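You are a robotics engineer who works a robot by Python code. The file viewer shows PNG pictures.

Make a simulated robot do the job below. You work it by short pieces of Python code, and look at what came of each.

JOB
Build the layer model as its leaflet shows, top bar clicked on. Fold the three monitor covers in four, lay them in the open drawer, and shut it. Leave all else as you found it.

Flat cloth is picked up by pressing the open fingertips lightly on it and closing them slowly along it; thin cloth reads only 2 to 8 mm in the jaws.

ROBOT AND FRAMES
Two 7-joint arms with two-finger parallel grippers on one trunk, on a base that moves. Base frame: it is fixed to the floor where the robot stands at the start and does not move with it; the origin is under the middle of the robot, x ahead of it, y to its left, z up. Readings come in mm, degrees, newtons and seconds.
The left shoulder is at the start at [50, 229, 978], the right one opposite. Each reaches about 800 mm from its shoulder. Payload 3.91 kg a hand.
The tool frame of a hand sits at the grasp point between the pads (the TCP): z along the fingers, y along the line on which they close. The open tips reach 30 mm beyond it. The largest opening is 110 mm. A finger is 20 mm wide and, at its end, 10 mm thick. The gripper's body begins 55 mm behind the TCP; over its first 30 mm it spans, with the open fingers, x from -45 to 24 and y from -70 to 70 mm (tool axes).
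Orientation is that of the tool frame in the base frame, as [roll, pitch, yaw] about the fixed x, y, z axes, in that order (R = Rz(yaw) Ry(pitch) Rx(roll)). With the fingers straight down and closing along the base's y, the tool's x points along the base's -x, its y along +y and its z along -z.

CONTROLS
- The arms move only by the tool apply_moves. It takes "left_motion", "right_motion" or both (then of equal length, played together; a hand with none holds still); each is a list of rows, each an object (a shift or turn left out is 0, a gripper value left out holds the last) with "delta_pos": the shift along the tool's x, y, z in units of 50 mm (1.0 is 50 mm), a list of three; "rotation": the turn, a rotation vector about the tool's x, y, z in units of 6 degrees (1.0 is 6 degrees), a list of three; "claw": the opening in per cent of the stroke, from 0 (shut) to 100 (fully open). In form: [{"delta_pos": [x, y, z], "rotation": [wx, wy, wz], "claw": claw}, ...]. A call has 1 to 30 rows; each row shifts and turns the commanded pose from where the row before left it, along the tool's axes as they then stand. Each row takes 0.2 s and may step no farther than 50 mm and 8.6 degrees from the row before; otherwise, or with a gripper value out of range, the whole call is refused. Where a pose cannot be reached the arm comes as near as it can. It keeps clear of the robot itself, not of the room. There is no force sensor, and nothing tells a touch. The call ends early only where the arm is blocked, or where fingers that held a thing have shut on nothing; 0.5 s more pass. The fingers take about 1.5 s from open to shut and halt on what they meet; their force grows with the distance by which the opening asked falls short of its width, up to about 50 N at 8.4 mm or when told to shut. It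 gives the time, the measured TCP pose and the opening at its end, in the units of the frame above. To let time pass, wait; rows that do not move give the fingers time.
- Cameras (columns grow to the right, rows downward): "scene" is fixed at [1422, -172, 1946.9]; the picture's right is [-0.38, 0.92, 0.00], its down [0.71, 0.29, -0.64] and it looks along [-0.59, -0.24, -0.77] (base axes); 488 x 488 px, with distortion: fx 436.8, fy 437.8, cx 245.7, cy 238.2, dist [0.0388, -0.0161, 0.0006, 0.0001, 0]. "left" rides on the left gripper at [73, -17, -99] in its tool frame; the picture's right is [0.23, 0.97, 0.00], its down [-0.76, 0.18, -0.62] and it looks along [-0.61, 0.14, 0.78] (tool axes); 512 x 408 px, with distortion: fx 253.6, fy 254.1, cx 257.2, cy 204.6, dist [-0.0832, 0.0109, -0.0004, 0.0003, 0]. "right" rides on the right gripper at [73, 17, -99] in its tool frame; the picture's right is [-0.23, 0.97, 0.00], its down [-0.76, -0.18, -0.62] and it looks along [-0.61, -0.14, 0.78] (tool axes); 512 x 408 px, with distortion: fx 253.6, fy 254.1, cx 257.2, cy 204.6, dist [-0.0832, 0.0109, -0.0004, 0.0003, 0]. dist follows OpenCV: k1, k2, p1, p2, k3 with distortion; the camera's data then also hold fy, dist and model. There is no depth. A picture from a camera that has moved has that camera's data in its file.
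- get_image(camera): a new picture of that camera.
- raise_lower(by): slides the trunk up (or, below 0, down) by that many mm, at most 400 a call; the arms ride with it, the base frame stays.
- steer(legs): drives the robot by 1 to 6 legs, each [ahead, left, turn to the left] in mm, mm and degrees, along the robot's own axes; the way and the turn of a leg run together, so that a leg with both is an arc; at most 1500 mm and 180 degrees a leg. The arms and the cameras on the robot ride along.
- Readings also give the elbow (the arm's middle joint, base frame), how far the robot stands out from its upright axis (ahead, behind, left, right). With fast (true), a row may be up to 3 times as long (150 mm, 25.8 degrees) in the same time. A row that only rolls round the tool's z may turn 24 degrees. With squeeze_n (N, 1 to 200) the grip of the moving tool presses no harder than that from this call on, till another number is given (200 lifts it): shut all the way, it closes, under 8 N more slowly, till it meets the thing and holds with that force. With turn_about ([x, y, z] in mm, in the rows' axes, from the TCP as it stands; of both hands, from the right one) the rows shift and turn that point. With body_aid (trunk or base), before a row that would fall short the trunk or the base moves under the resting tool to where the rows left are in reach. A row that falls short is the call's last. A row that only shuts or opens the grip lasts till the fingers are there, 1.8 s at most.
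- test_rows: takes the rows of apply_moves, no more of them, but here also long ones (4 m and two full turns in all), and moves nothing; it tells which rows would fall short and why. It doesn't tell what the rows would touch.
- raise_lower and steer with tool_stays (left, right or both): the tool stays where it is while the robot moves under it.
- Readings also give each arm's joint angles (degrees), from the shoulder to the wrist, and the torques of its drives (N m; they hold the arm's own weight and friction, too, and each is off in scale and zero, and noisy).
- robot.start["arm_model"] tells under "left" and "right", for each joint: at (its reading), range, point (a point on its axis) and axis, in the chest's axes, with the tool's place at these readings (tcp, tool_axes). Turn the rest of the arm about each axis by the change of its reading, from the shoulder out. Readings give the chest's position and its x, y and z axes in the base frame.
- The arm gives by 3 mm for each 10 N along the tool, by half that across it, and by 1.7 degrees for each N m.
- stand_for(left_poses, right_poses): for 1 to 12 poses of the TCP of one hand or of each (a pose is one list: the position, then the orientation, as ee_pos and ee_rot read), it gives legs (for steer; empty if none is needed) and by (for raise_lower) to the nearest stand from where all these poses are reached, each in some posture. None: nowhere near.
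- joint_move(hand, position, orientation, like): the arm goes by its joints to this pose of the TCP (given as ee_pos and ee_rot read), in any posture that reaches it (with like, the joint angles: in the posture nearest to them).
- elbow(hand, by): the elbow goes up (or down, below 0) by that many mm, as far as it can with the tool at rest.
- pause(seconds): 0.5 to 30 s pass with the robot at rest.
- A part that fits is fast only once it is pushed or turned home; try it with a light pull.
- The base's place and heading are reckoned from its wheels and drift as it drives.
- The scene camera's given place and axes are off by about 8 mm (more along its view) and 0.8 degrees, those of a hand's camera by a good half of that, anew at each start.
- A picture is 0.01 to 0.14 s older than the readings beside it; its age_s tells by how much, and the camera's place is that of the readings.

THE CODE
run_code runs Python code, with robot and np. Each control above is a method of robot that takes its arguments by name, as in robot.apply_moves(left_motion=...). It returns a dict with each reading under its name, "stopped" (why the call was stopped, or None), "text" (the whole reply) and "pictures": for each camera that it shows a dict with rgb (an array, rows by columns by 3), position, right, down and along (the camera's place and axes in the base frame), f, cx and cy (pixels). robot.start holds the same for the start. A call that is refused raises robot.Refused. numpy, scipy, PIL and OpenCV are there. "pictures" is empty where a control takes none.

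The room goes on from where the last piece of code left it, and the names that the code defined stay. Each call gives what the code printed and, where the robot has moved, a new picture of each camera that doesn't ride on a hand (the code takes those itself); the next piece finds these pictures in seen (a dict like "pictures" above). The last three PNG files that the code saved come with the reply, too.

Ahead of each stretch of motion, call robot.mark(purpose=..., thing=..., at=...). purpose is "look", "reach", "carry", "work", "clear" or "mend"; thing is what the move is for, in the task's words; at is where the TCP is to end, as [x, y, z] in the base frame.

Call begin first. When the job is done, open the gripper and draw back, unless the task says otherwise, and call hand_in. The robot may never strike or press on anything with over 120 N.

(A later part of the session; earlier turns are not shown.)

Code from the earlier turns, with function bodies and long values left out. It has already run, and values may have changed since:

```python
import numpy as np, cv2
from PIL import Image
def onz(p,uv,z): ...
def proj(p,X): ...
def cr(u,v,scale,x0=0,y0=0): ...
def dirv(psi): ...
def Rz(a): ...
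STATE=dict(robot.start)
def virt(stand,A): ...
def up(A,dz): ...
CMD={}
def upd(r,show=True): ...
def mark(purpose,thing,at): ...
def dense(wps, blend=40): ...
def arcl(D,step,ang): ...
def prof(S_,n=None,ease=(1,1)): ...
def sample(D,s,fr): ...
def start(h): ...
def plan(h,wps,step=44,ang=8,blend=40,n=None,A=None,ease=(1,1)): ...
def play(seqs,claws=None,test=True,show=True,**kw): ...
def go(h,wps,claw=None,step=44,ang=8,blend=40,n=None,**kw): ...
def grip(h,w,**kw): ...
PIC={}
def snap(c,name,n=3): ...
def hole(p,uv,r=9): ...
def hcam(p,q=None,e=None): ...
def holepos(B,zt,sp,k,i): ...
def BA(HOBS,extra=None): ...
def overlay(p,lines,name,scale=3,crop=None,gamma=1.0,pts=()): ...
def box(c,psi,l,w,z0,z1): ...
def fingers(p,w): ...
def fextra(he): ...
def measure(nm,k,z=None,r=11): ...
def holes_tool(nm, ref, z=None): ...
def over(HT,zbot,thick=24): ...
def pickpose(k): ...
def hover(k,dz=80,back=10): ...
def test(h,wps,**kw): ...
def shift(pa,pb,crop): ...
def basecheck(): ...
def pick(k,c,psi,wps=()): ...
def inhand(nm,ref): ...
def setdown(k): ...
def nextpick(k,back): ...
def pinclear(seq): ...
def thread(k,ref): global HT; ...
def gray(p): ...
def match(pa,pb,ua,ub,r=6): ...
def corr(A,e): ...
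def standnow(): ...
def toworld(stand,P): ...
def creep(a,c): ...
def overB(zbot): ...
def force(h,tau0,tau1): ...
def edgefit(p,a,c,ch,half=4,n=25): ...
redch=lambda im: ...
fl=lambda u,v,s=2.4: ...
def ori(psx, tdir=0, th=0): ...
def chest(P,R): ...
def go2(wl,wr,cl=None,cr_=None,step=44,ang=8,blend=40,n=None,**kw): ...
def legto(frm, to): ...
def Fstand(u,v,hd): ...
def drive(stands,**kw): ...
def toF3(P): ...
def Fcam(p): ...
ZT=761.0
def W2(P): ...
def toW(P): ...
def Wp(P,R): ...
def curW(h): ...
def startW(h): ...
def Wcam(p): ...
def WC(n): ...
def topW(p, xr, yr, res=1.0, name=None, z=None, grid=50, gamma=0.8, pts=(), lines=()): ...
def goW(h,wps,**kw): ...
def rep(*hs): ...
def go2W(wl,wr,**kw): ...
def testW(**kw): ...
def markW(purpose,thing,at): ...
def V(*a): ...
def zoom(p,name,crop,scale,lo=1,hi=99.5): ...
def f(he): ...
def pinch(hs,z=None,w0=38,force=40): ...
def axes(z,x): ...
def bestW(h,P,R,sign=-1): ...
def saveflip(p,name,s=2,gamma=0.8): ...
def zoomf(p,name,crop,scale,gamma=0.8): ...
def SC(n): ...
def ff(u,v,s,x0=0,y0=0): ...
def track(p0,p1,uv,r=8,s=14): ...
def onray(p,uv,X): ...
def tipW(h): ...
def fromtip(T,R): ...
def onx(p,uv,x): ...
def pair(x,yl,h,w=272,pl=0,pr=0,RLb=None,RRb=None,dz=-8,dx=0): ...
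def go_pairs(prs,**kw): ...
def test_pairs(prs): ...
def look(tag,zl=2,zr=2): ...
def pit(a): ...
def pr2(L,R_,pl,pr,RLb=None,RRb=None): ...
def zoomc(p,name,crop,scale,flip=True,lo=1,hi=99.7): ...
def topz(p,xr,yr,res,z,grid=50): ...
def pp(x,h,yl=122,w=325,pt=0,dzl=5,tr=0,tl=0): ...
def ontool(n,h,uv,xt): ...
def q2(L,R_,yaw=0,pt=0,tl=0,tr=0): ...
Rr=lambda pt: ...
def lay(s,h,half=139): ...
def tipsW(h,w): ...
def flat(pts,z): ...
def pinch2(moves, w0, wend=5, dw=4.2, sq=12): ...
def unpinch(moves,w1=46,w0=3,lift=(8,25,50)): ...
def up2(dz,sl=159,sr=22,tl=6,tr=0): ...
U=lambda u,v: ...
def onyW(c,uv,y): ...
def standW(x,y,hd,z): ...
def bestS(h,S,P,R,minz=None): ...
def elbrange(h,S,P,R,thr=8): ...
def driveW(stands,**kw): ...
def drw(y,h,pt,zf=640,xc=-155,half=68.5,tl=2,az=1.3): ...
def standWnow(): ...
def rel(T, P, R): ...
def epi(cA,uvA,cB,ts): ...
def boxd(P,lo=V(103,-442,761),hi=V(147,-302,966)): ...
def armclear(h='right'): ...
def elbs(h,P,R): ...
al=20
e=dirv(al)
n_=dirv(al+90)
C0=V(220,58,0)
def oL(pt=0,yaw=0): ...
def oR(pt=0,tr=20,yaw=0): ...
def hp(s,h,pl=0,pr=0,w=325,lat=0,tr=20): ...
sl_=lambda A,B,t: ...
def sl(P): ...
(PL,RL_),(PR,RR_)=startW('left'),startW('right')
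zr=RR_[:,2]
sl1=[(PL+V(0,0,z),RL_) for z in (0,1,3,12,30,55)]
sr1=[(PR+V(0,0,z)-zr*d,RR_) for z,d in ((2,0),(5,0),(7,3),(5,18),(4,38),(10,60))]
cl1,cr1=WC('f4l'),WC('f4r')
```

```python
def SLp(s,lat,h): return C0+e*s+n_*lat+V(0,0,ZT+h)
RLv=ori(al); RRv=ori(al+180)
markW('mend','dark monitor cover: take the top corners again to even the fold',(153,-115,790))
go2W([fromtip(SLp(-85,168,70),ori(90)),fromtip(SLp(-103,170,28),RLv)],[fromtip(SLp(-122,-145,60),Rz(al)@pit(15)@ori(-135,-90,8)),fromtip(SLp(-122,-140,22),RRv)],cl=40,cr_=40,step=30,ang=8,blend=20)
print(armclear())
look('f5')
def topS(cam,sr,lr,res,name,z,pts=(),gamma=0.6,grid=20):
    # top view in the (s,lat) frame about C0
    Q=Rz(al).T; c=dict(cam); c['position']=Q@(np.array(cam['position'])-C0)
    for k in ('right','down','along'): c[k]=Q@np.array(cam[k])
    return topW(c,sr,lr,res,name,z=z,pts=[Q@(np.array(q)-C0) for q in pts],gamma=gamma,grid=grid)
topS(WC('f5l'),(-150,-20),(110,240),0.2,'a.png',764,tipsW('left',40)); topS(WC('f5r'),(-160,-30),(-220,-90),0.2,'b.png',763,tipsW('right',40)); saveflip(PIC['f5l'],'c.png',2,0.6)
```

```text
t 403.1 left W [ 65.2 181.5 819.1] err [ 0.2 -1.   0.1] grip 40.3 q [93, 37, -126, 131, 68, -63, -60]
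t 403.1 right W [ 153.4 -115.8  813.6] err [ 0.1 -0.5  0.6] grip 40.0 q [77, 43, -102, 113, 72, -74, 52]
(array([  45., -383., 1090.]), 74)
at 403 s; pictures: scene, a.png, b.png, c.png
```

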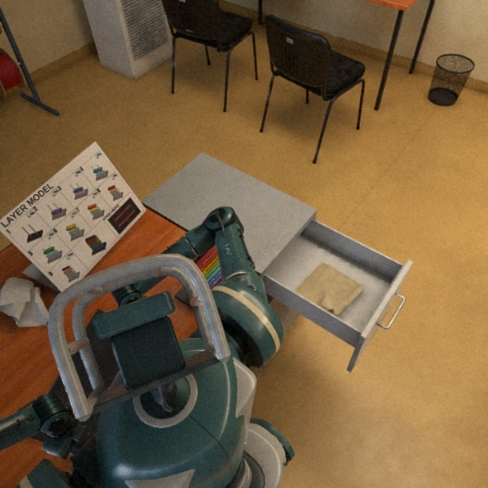

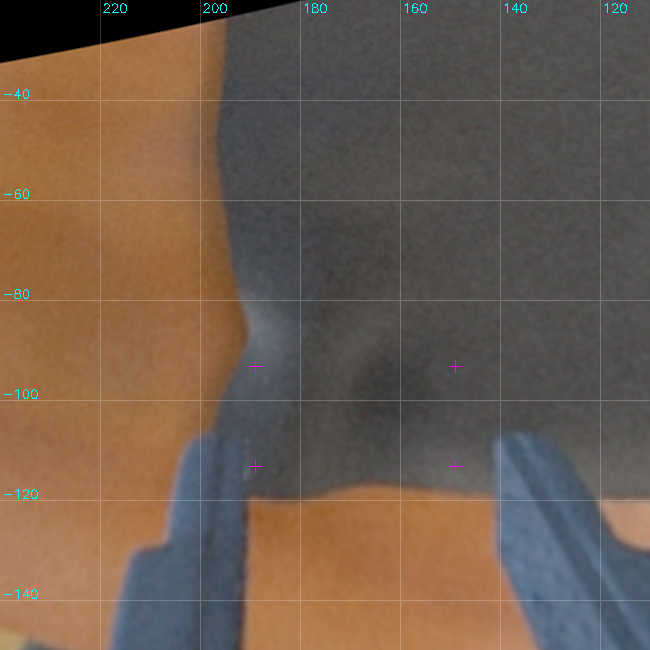

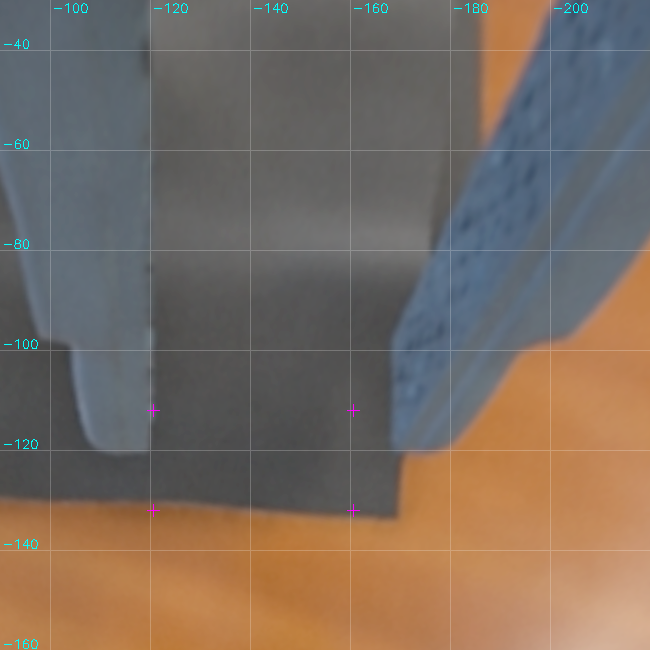

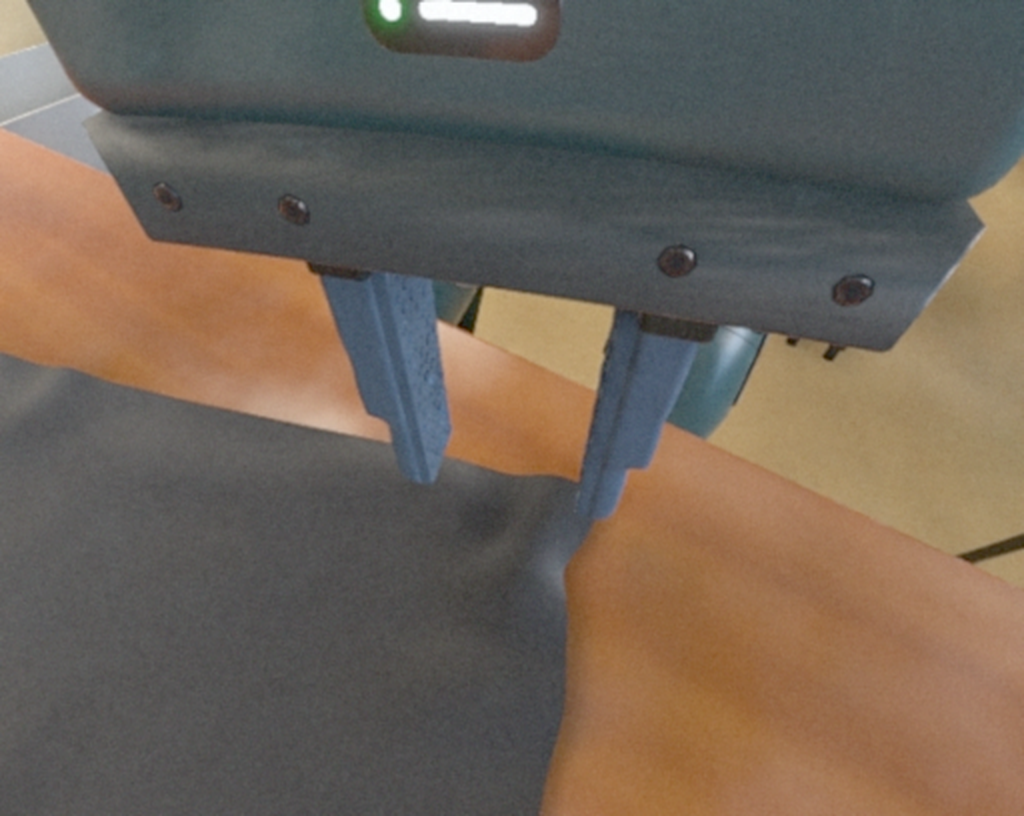

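```python
r=robot.elbow(hand='right',by=70); upd(r,False); CMD.pop('right',None); print(armclear())
go2W([fromtip(SLp(-106,168.5,1.0),RLv)],[fromtip(SLp(-120.5,-140.5,-3.8),RRv)],n=3); print(armclear())
```

```text
(array([  72., -358., 1161.]), 110)
t 405.1 left W [ 62.9 179.1 794.8] err [ 0.1 -1.   2.8] grip 40.3 q [88, 36, -126, 128, 64, -63, -58]
t 405.1 right W [ 154.6 -116.   790.2] err [-0.2 -0.8  3. ] grip 40.0 q [92, 36, -126, 110, 78, -57, 56]
(array([  75., -354., 1146.]), 97)
at 405 s; pictures: scene
```

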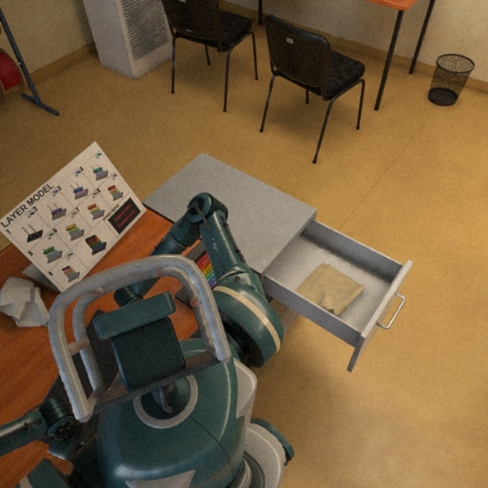

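```python
pinch2({'left':-n_,'right':n_},40,wend=3,sq=14)
if min(STATE['left_grip_width'],STATE['right_grip_width'])>1.4:
    go2W([fromtip(SLp(-78,150.5,42),RLv)],[fromtip(SLp(-90,-122.5,40),RRv)],step=14)
look('f6'); saveflip(PIC['f6r'],'a.png',2,0.6); saveflip(PIC['f6l'],'b.png',2,0.6)
```

```text
t 408.4 left W [ 69.2 161.5 794.9] err [ 0.1 -1.2  2.9] grip 3.0 q [88, 33, -124, 126, 65, -63, -58]
t 408.4 right W [148.5 -97.4 790.3] err [0.  0.4 3.1] grip 2.6 q [91, 33, -124, 111, 77, -58, 59]
t 410.1 left W [ 95.1 172.5 833.9] err [-0.2 -0.2  0.9] grip 3.0 q [94, 37, -122, 126, 74, -64, -66]
t 410.1 right W [176.5 -88.7 831.1] err [-0.9 -0.8  0.1] grip 2.6 q [95, 32, -120, 108, 85, -63, 54]
at 410 s; pictures: scene, c.png, a.png, b.png
```

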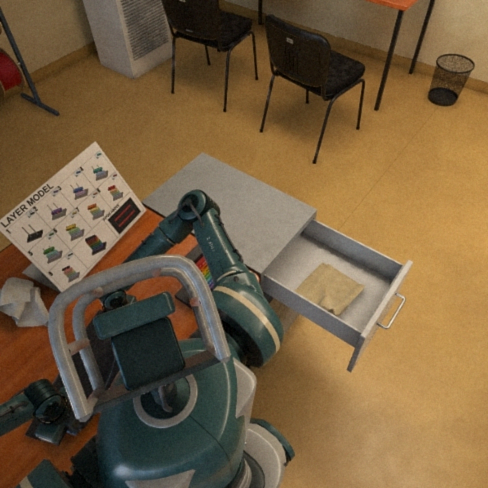

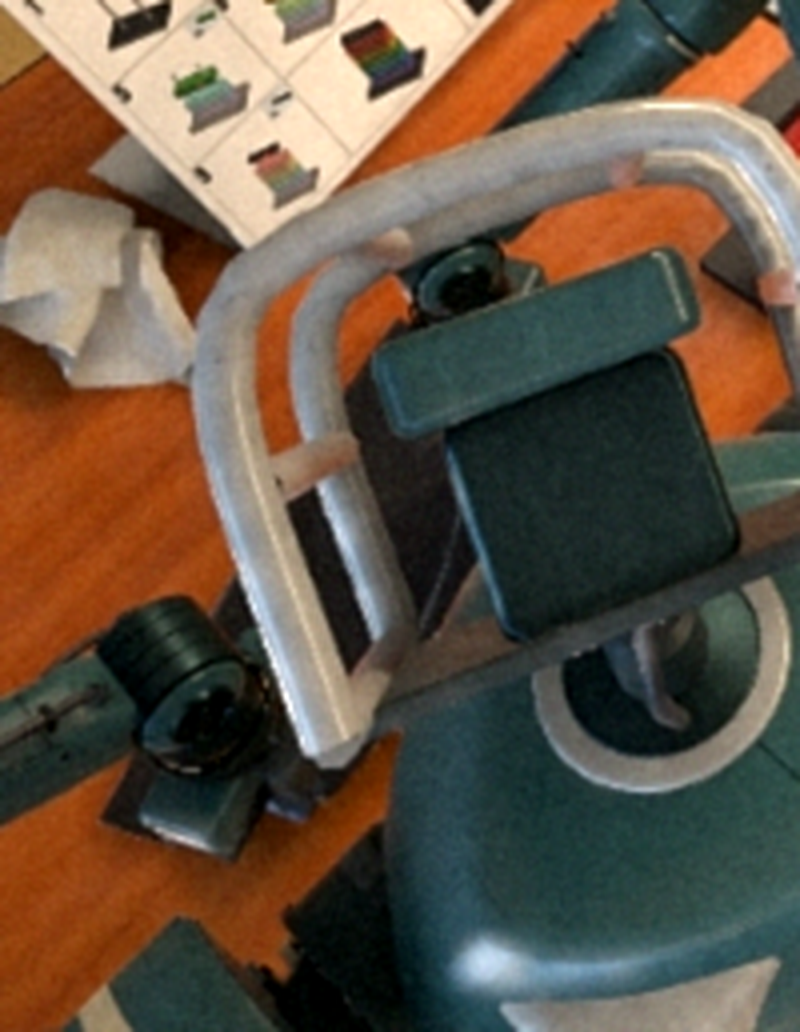

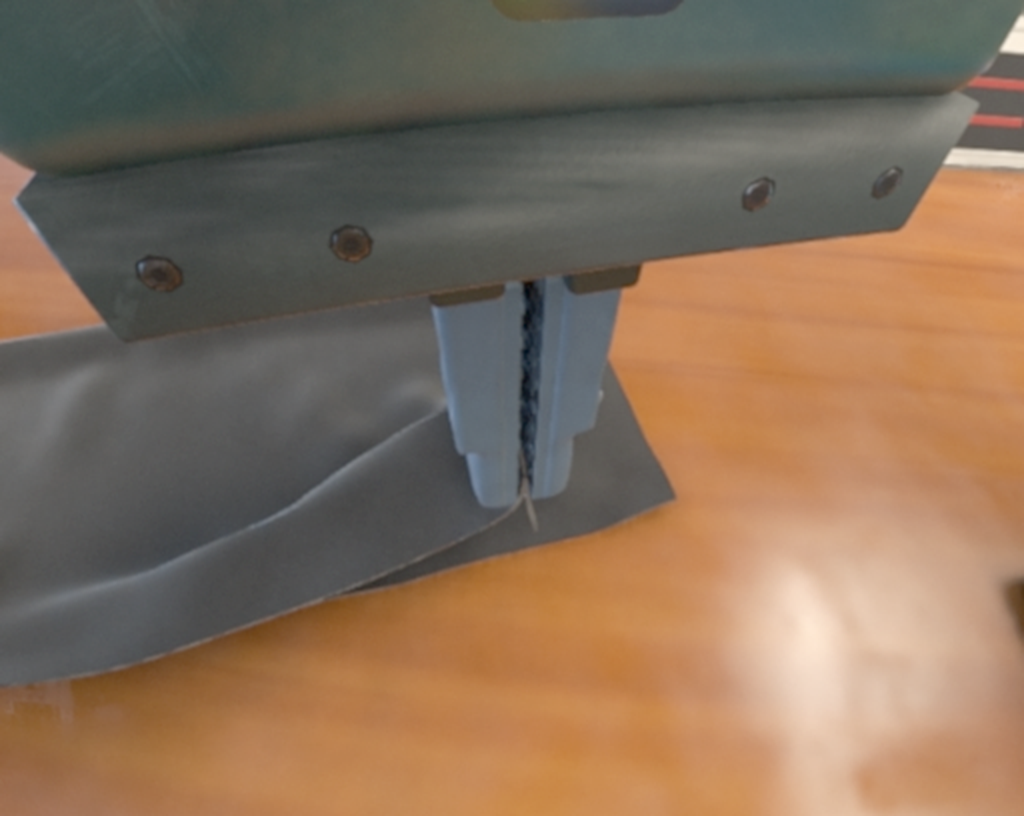

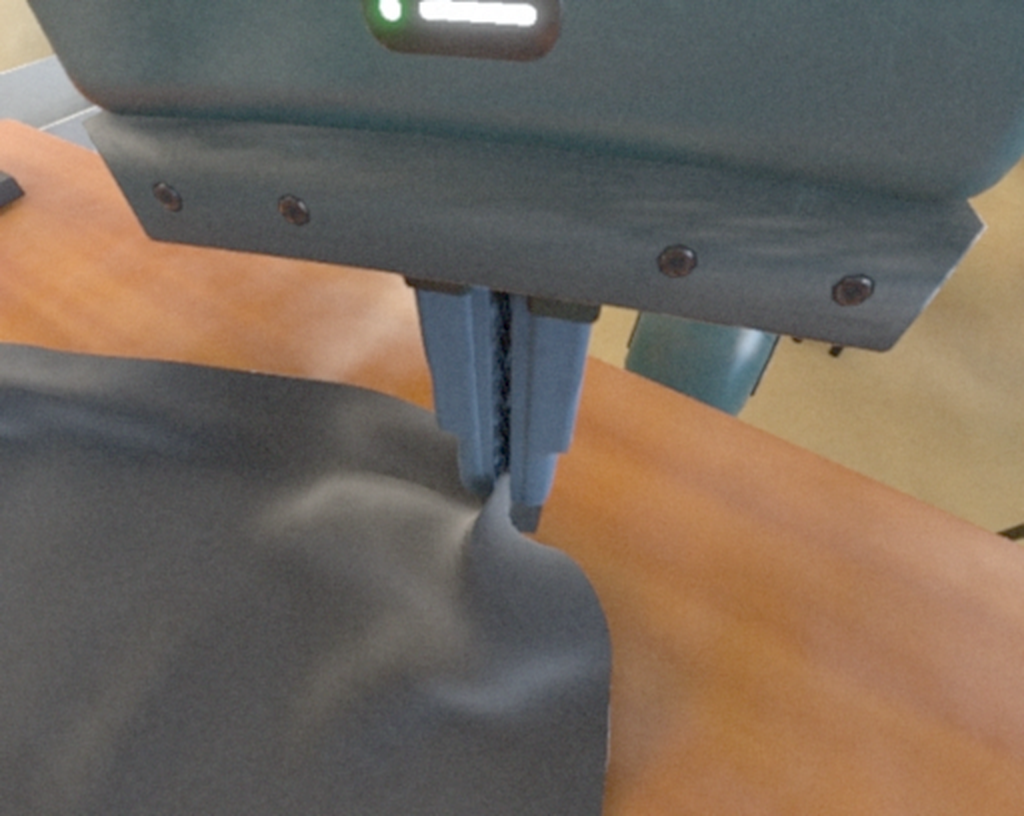

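```python
cl1,cr1=WC('f6l'),WC('f6r')
for uv in [(541,508),(537,532),(610,650),(605,800),(350,386),(200,366),(0,343)]: print(uv,sl(onz(cl1,ff(*uv,2),763)),sl(onz(cl1,ff(*uv,2),790)))
for uv in [(676,497),(350,594),(200,643),(0,686)]: print(uv,sl(onz(cr1,ff(*uv,2),763)),sl(onz(cr1,ff(*uv,2),785)))
zoomf(PIC['f6l'],'a.png',(190,190,330,330),7,0.55); zoom(PIC['f6s'],'b.png',(10,380,120,470),8)
print(proj(SC('f6s'),SLp(-103,184,2)))
```

```text
(541, 508) [-90. 160.   2.] [-76. 161.  29.]
(537, 532) [-80. 160.   2.] [-68. 161.  29.]
(610, 650) [-46. 191.   2.] [-39. 187.  29.]
(605, 800) [ -6. 194.   2.] [ -5. 190.  29.]
(350, 386) [-129.   66.    2.] [-109.   82.   29.]
(200, 366) [-125.  -10.    2.] [-105.   18.   29.]
(0, 343) [-115. -131.    2.] [-97. -84.  29.]
(676, 497) [ -92. -184.    2.] [-102. -174.   24.]
(350, 594) [-101.  -66.    2.] [-110.  -71.   24.]
(200, 643) [-107.  -18.    2.] [-115.  -29.   24.]
(0, 686) [-110.   46.    2.] [-117.   26.   24.]
[[ 82.4 449.8]]
at 410 s; pictures: a.png, b.png
```

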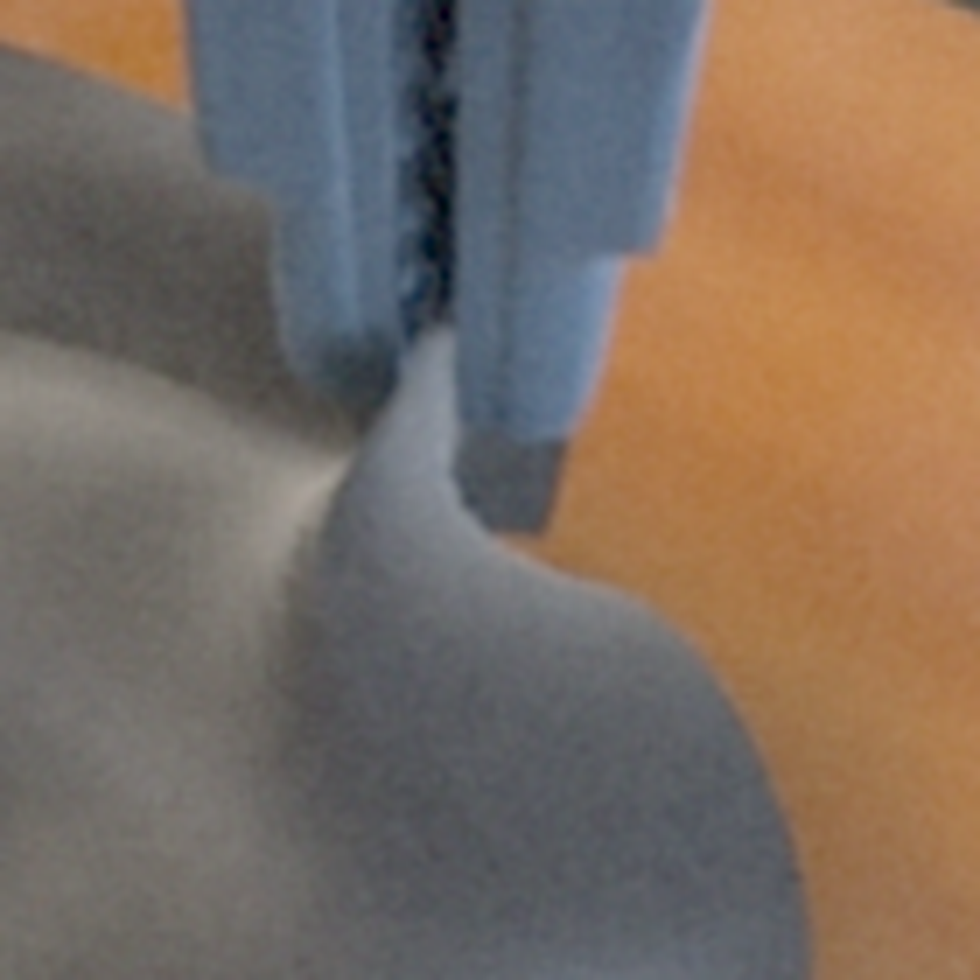

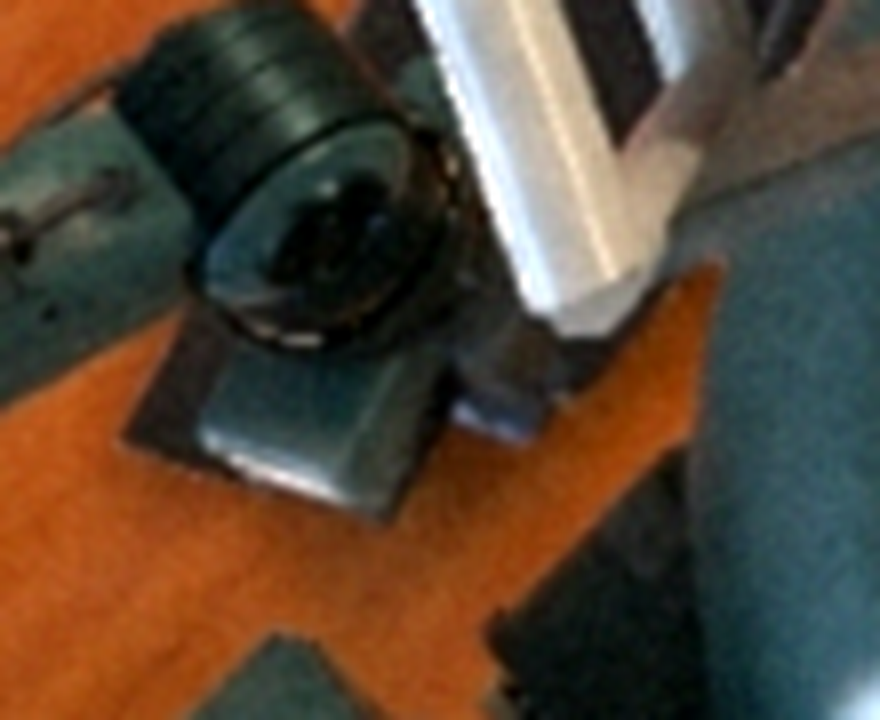

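```python
go2W([fromtip(SLp(-22,154,92),RLv)],[fromtip(SLp(-28,-126,90),RRv)],step=18)
look('f7'); saveflip(PIC['f7r'],'a.png',2,0.6); saveflip(PIC['f7l'],'b.png',2,0.6); a_=(255*(PIC['f7s']['rgb'][360:480,0:130]/255.)**0.6).astype(np.uint8); Image.fromarray(a_).resize((910,840),Image.LANCZOS).save('c.png')
```

```text
t 412.1 left W [146.6 194.6 883.9] err [-0.1 -0.6  0.9] grip 3.0 q [101, 42, -118, 121, 86, -68, -80]
t 412.1 right W [236.8 -70.4 880.2] err [ 0.1 -0.4 -0.8] grip 2.6 q [98, 27, -115, 96, 95, -68, 44]
at 412 s; pictures: scene, a.png, b.png, c.png
```

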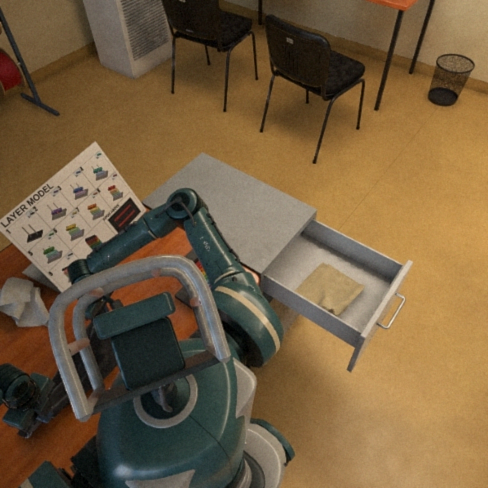

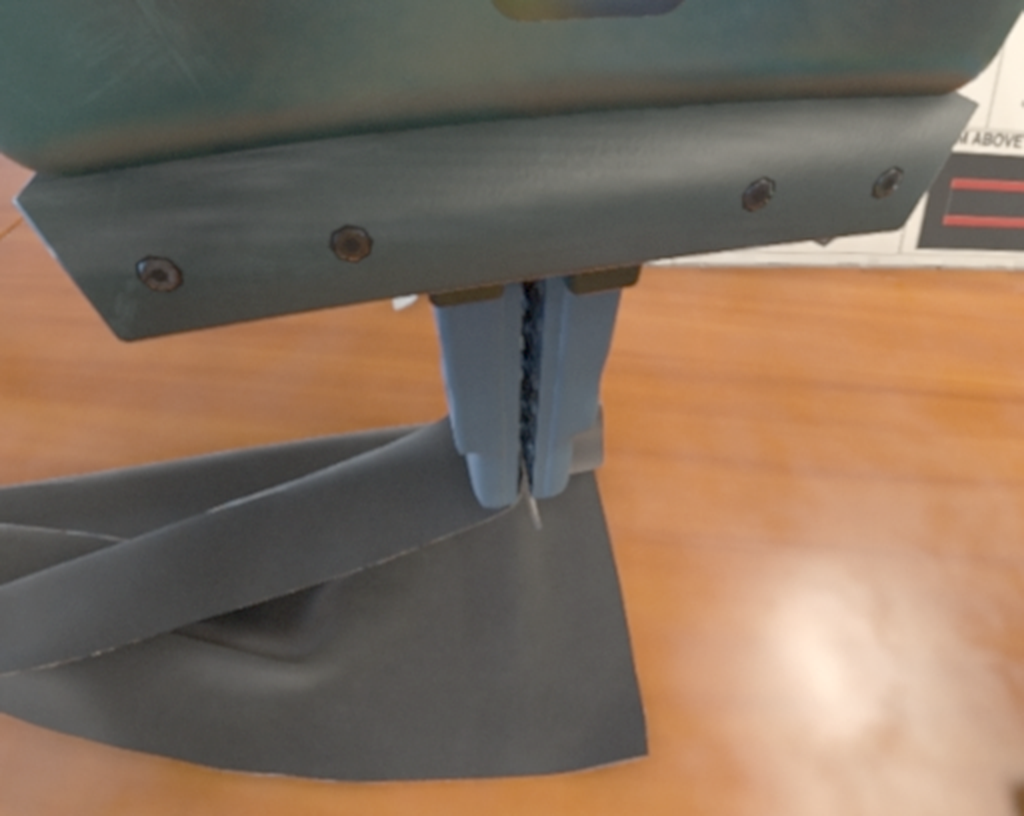

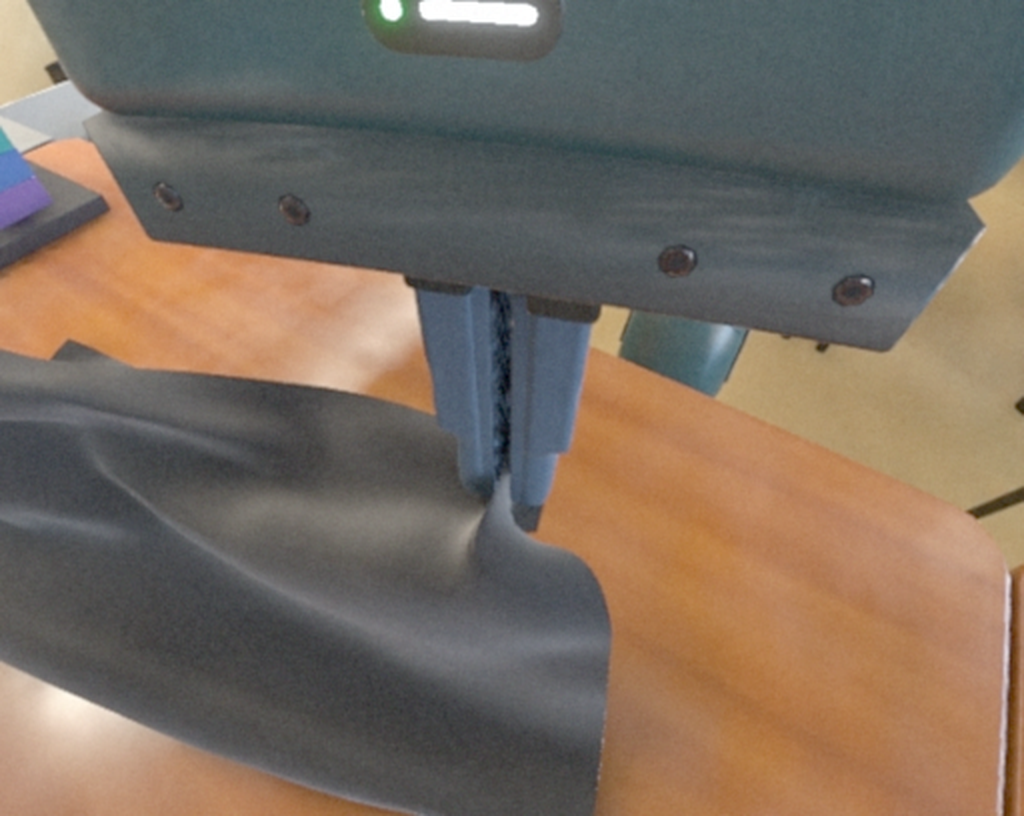

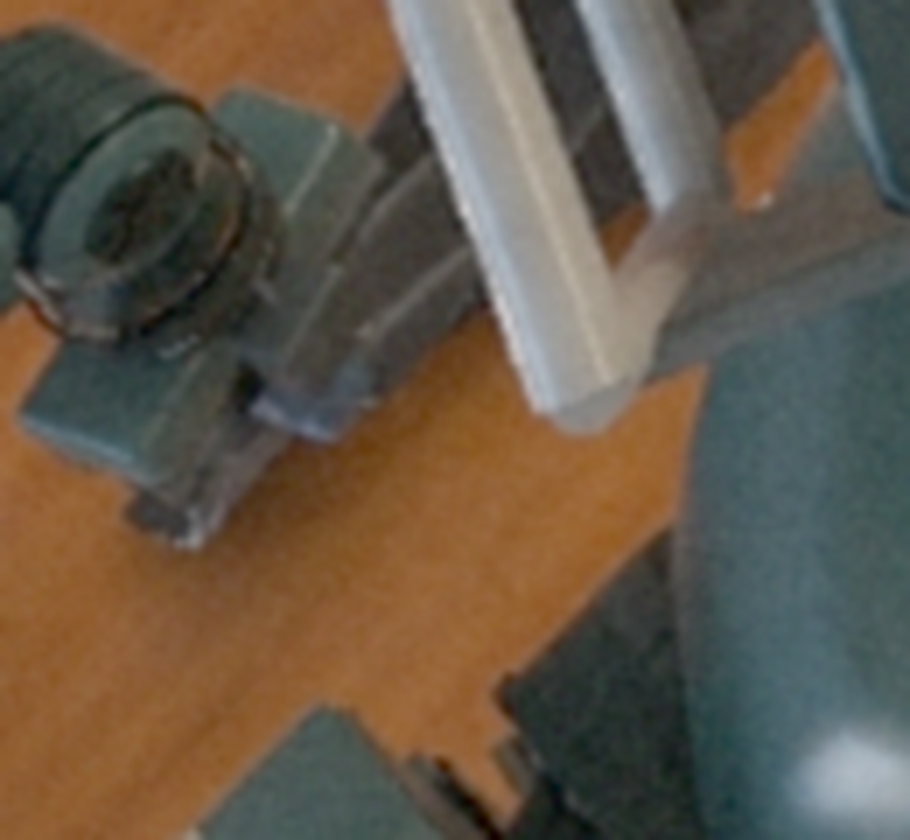

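```python
cl1,cr1=WC('f7l'),WC('f7r')
for uv in [(648,754),(540,775),(350,780),(150,752),(597,480),(603,425),(400,428),(200,455),(0,487)]: print(uv,sl(onz(cr1,ff(*uv,2),763)))
for uv in [(70,340),(0,662),(200,748),(400,812)]: print(uv,sl(onz(cl1,ff(*uv,2),763)))
```

```text
(648, 754) [-102. -159.    2.]
(540, 775) [ -99. -120.    2.]
(350, 780) [-87. -54.   2.]
(150, 752) [-64.  20.   2.]
(597, 480) [  10. -178.    2.]
(603, 425) [  41. -192.    2.]
(400, 428) [ 63. -87.   2.]
(200, 455) [69. 17.  2.]
(0, 487) [ 72. 124.   2.]
(70, 340) [-105. -163.    2.]
(0, 662) [ 68. -48.   2.]
(200, 748) [70. 55.  2.]
(400, 812) [ 69. 135.   2.]
at 412 s; pictures: none, as the robot has not moved
```

```python
def pq(L,R_): return fromtip(SLp(*L),RLv),fromtip(SLp(*R_),RRv)
go_pairs([pq((-15,153,98),(62,-108,150))],step=26)
go_pairs([pq((-55,152,62),(15,-118,106)),pq((-98,148,24),(-35,-126,58)),pq((-112,147,8),(-58,-130,36))],step=18,blend=20)
look('f8'); saveflip(PIC['f8r'],'a.png',2,0.6); saveflip(PIC['f8l'],'b.png',2,0.6); a_=(255*(PIC['f8s']['rgb'][300:480,0:160]/255.)**0.6).astype(np.uint8); Image.fromarray(a_).resize((800,900),Image.LANCZOS).save('c.png'); print(armclear())
```

```text
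t 414.1 left W [153.7 196.1 889.5] err [ 0.1 -0.6  0.5] grip 3.0 q [102, 42, -118, 120, 88, -68, -82]
t 414.1 right W [315.  -22.3 940. ] err [-0.2  0.  -1. ] grip 2.6 q [98, 14, -108, 71, 103, -78, 32]
t 417.1 left W [ 64.7 157.  799.5] err [ 0.2 -0.8  0.5] grip 3.0 q [88, 32, -124, 127, 66, -63, -57]
t 417.1 right W [209.2 -84.1 826.2] err [-0.8 -0.1 -0.8] grip 2.6 q [94, 29, -119, 100, 88, -62, 49]
(array([  94., -323., 1157.]), 135)
at 417 s; pictures: scene, a.png, b.png, c.png
```

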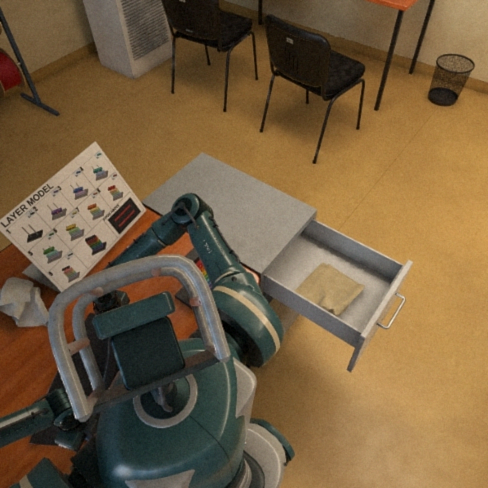

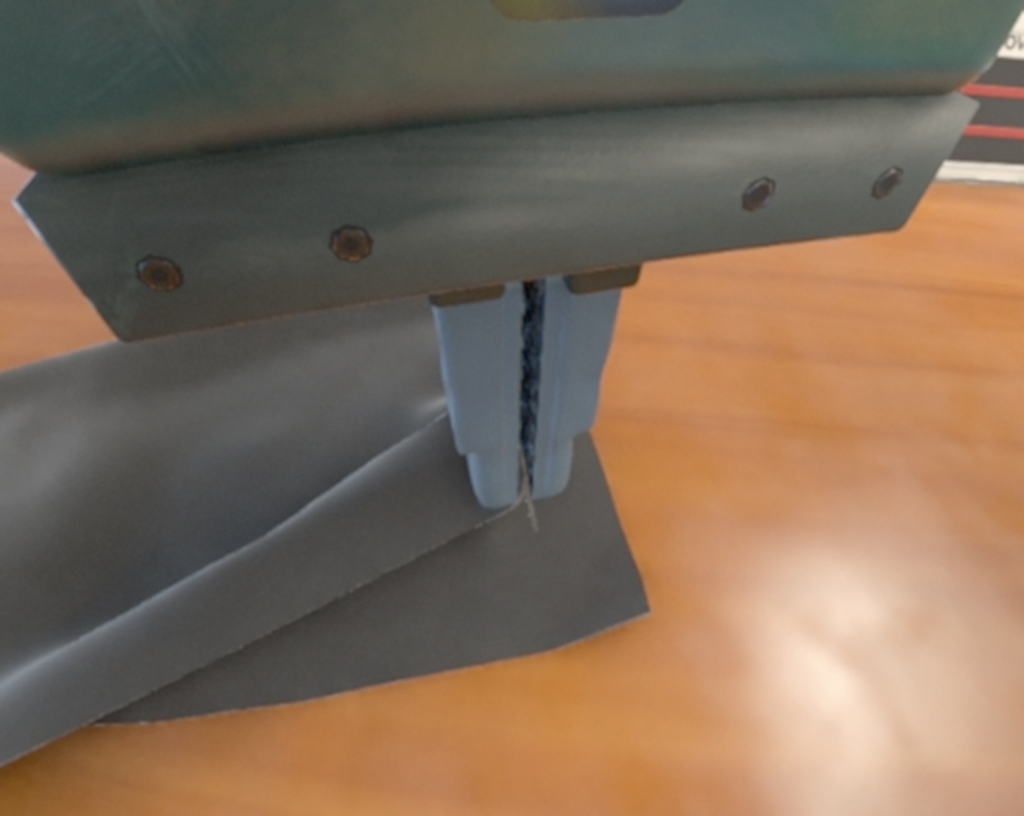

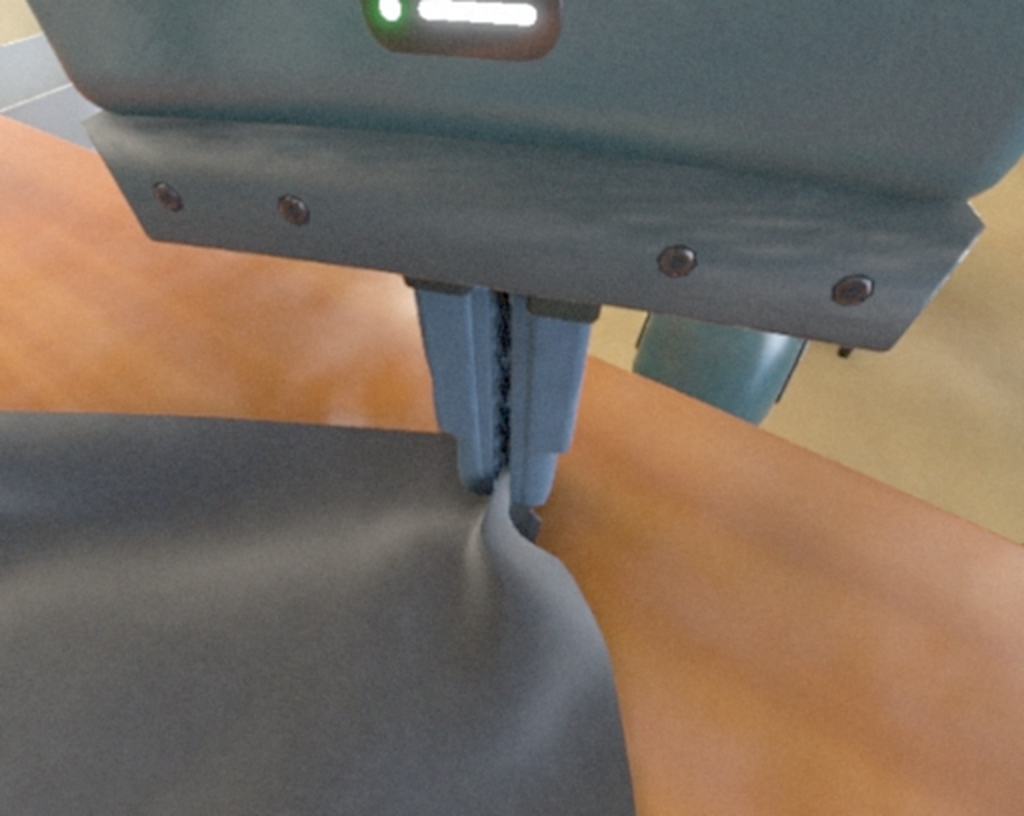

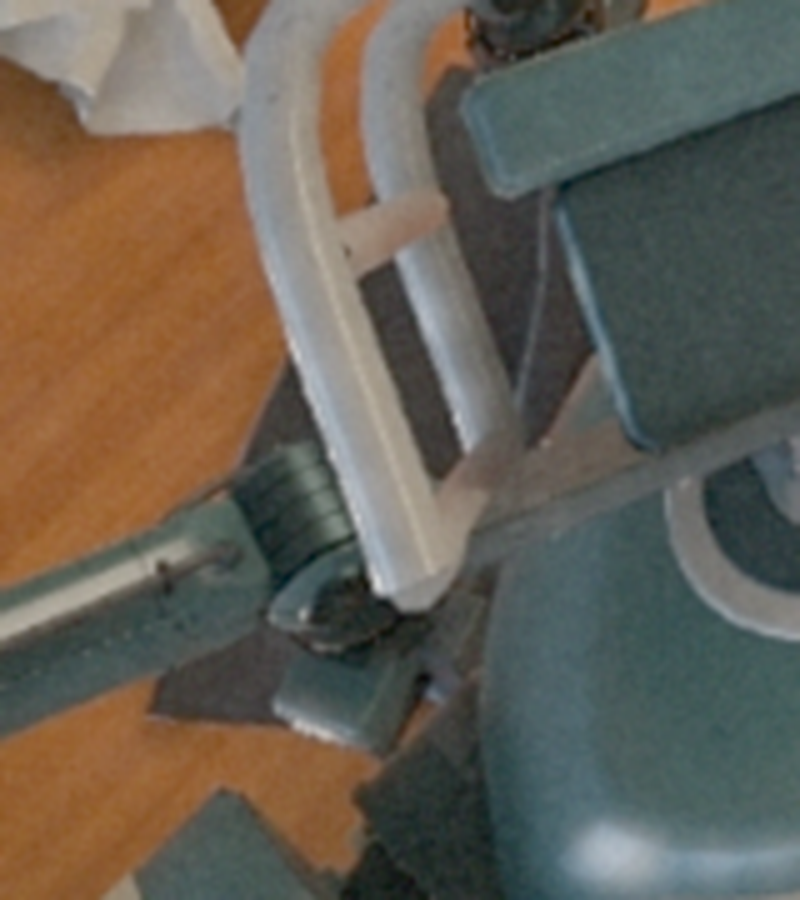

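```python
cl1,cr1=WC('f8l'),WC('f8r'); sc=SC('f8s')
for uv in [(650,611),(548,650),(350,693),(95,724),(590,432),(110,342),(0,375)]: print(uv,sl(onz(cr1,ff(*uv,2),763)))
for uv in [(440,433),(200,417),(0,411),(634,812)]: print('l',uv,sl(onz(cl1,ff(*uv,2),765)))
for uv in [(148,717),(455,63),(425,110),(290,360),(545,440),(592,355)]: print('s',uv,sl(onz(sc,cr(*uv,5,0,300),765)))
print('scene check',sl(onz(SC('f6s'),cr(122,440,8,10,380),765)))
```

```text
(650, 611) [ -97. -164.    2.]
(548, 650) [-101. -130.    2.]
(350, 693) [-100.  -72.    2.]
(95, 724) [-95.   2.   2.]
(590, 432) [ -28. -168.    2.]
(110, 342) [74. 38.  2.]
(0, 375) [64. 88.  2.]
l (440, 433) [-124.  120.    4.]
l (200, 417) [-111.   38.    4.]
l (0, 411) [-96. -40.   4.]
l (634, 812) [-38. 190.   4.]
s (148, 717) [ 33. 207.   4.]
s (455, 63) [  76. -171.    4.]
s (425, 110) [  77. -137.    4.]
s (290, 360) [68. 24.  4.]
s (545, 440) [-91.  25.   4.]
s (592, 355) [-93. -25.   4.]
scene check [ 56. 193.   4.]
at 417 s; pictures: none, as the robot has not moved
```

```python
go_pairs([pq((-108,152,7),(-76,-124,16)),pq((-105,158,4.0),(-85,-121,-0.3))],step=10,blend=6)
markW('clear','dark monitor cover: let go of the first fold',(190,-100,845))
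unpinch({'left':n_,'right':-n_},w1=44)
markW('reach','dark monitor cover: middle of the strip for the second fold',(160,40,795))
go2W([fromtip(SLp(-40,175,130),RLv),fromtip(SLp(75,130,165),ori(al,al+180,5))],[fromtip(SLp(-90,-125,110),RRv),fromtip(SLp(-95,-75,150),ori(al+180,al,5))],cl=58,cr_=58,step=36,blend=60)
print(armclear())
look('f9')
topS(WC('f9l'),(-150,120),(-230,250),0.5,'a.png',765,grid=50,gamma=0.55); topS(WC('f9r'),(-150,120),(-230,250),0.5,'b.png',765,grid=50); saveflip(PIC['f9r'],'c.png',2,0.6)
```

```text
t 418.7 left W [ 67.1 169.6 796.2] err [-0.2 -0.9  1.2] grip 3.0 q [89, 34, -126, 127, 65, -62, -58]
t 418.7 right W [182.  -85.2 791.6] err [ 0.5 -0.4  0.9] grip 2.6 q [90, 30, -122, 103, 81, -59, 54]
t 421.0 left W [ 59.8 189.1 846.3] err [-0.5 -0.7  1.3] grip 44.0 q [93, 42, -121, 135, 70, -68, -62]
t 421.0 right W [ 188.4 -104.4  840.4] err [-0.1 -0.4 -0.3] grip 44.0 q [96, 35, -120, 107, 87, -63, 50]
t 423.2 left W [248.7 205.9 956.8] err [ 0.2 -0.8  0.9] grip 58.1 q [103, 38, -109, 96, 105, -80, -104]
t 423.2 right W [154.9 -46.1 940.1] err [ 0.9 -0.3 -0.8] grip 57.7 q [107, 31, -112, 118, 93, -69, 63]
(array([  80., -331., 1223.]), 214)
at 423 s; pictures: scene, a.png, b.png, c.png
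```

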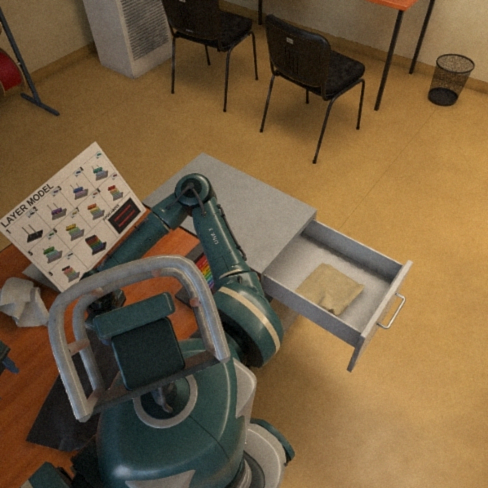

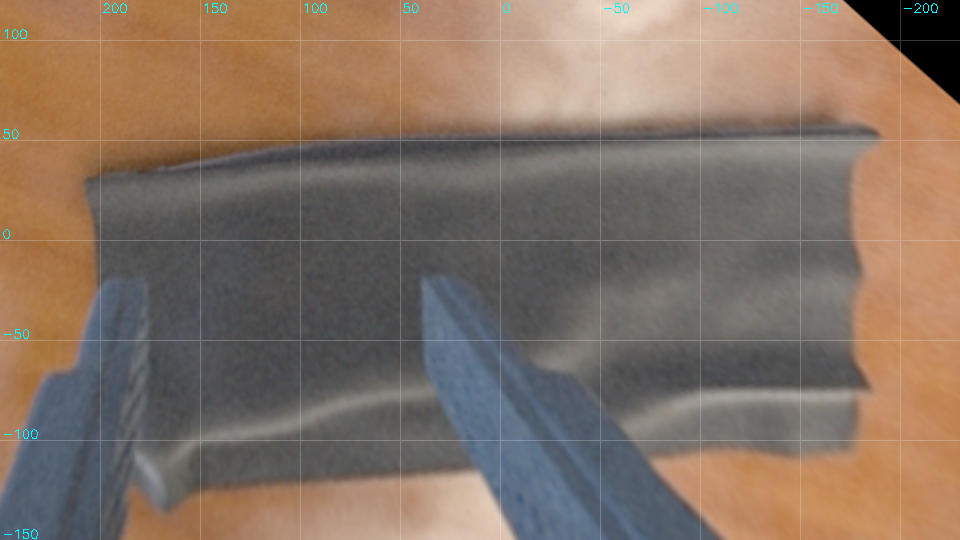

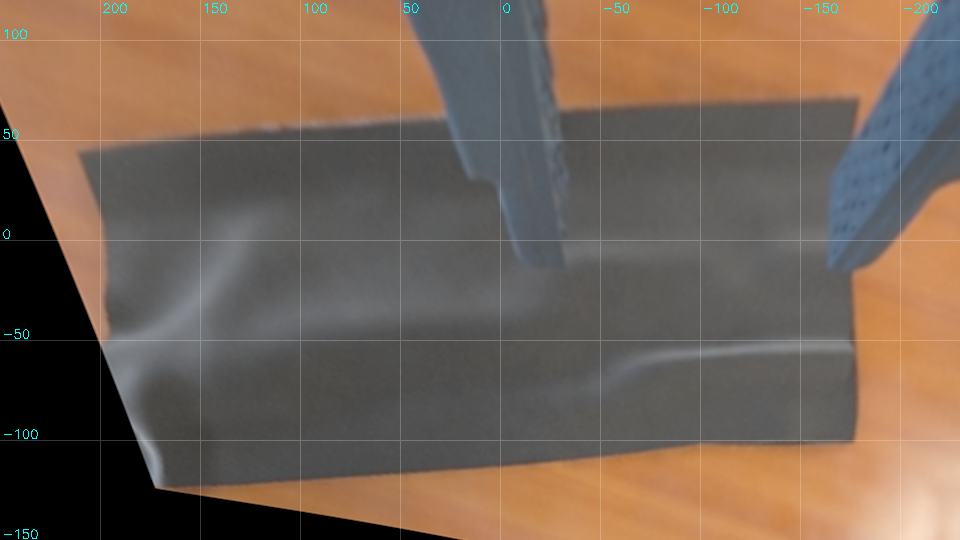

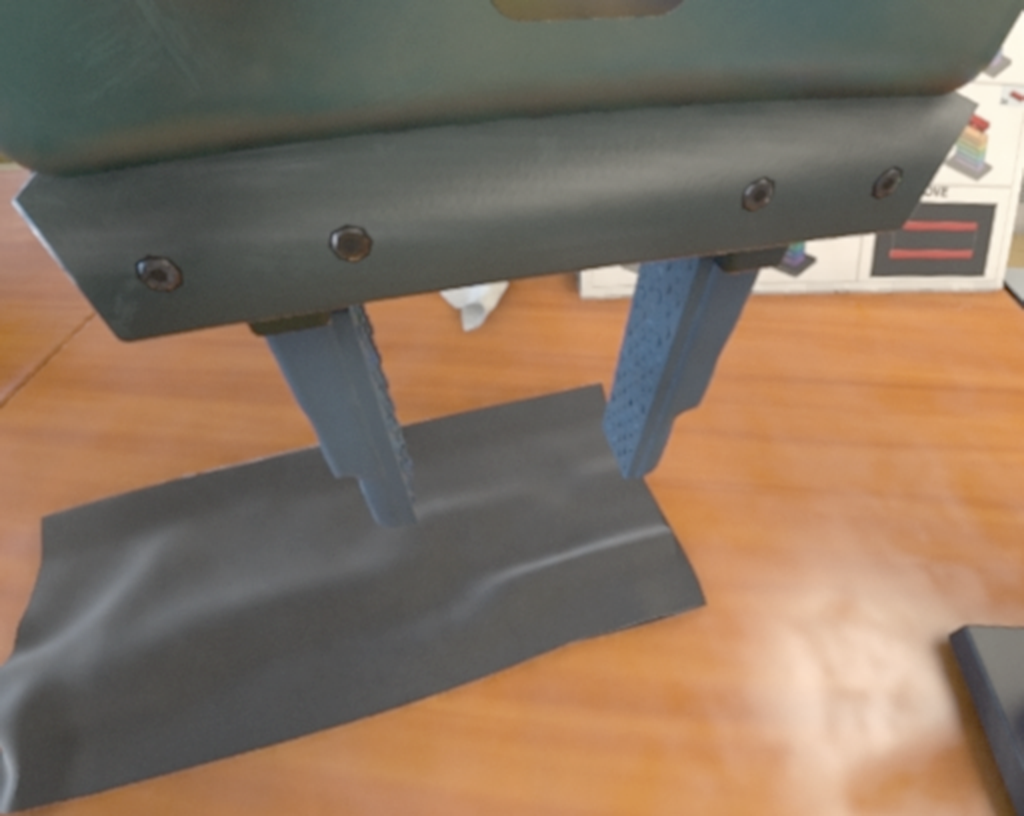

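```python
be=23.8; eb=dirv(be); Mn=SLp(-113,3,0); Mn[2]=0
RLp=ori(be,be+180,1.5); RRp=ori(be+180,be,1.5)
a=fromtip(Mn+eb*147+V(0,0,ZT+32),RLp); b_=fromtip(Mn+eb*25+V(0,0,ZT+24),RRp)
print(testW(left=[(a[0]+V(5,25,50),a[1]),a],right=[(b_[0]+V(-3,-15,50),b_[1]),b_]))
go2W([(a[0]+V(5,25,50),a[1]),a],[(b_[0]+V(-3,-15,50),b_[1]),b_],cl=62,cr_=62,step=34,blend=40)
look('g1')
topS(WC('g1l'),(-30,90),(-70,100),0.2,'a.png',768,tipsW('left',62)); topS(WC('g1r'),(-150,-30),(-80,90),0.2,'b.png',764,tipsW('right',62)); saveflip(PIC['g1r'],'c.png',2,0.6)
```

```text
every row is in reach
t 425.3 left W [247.7  80.4 823.5] err [-0.4 -1.4  0.5] grip 62.2 q [88, 15, -113, 83, 93, -66, -87]
t 425.3 right W [134.6  31.9 814.6] err [-0.3 -0.  -0.4] grip 61.8 q [91, 12, -119, 105, 82, -62, 70]
at 425 s; pictures: scene, a.png, b.png, c.png
```

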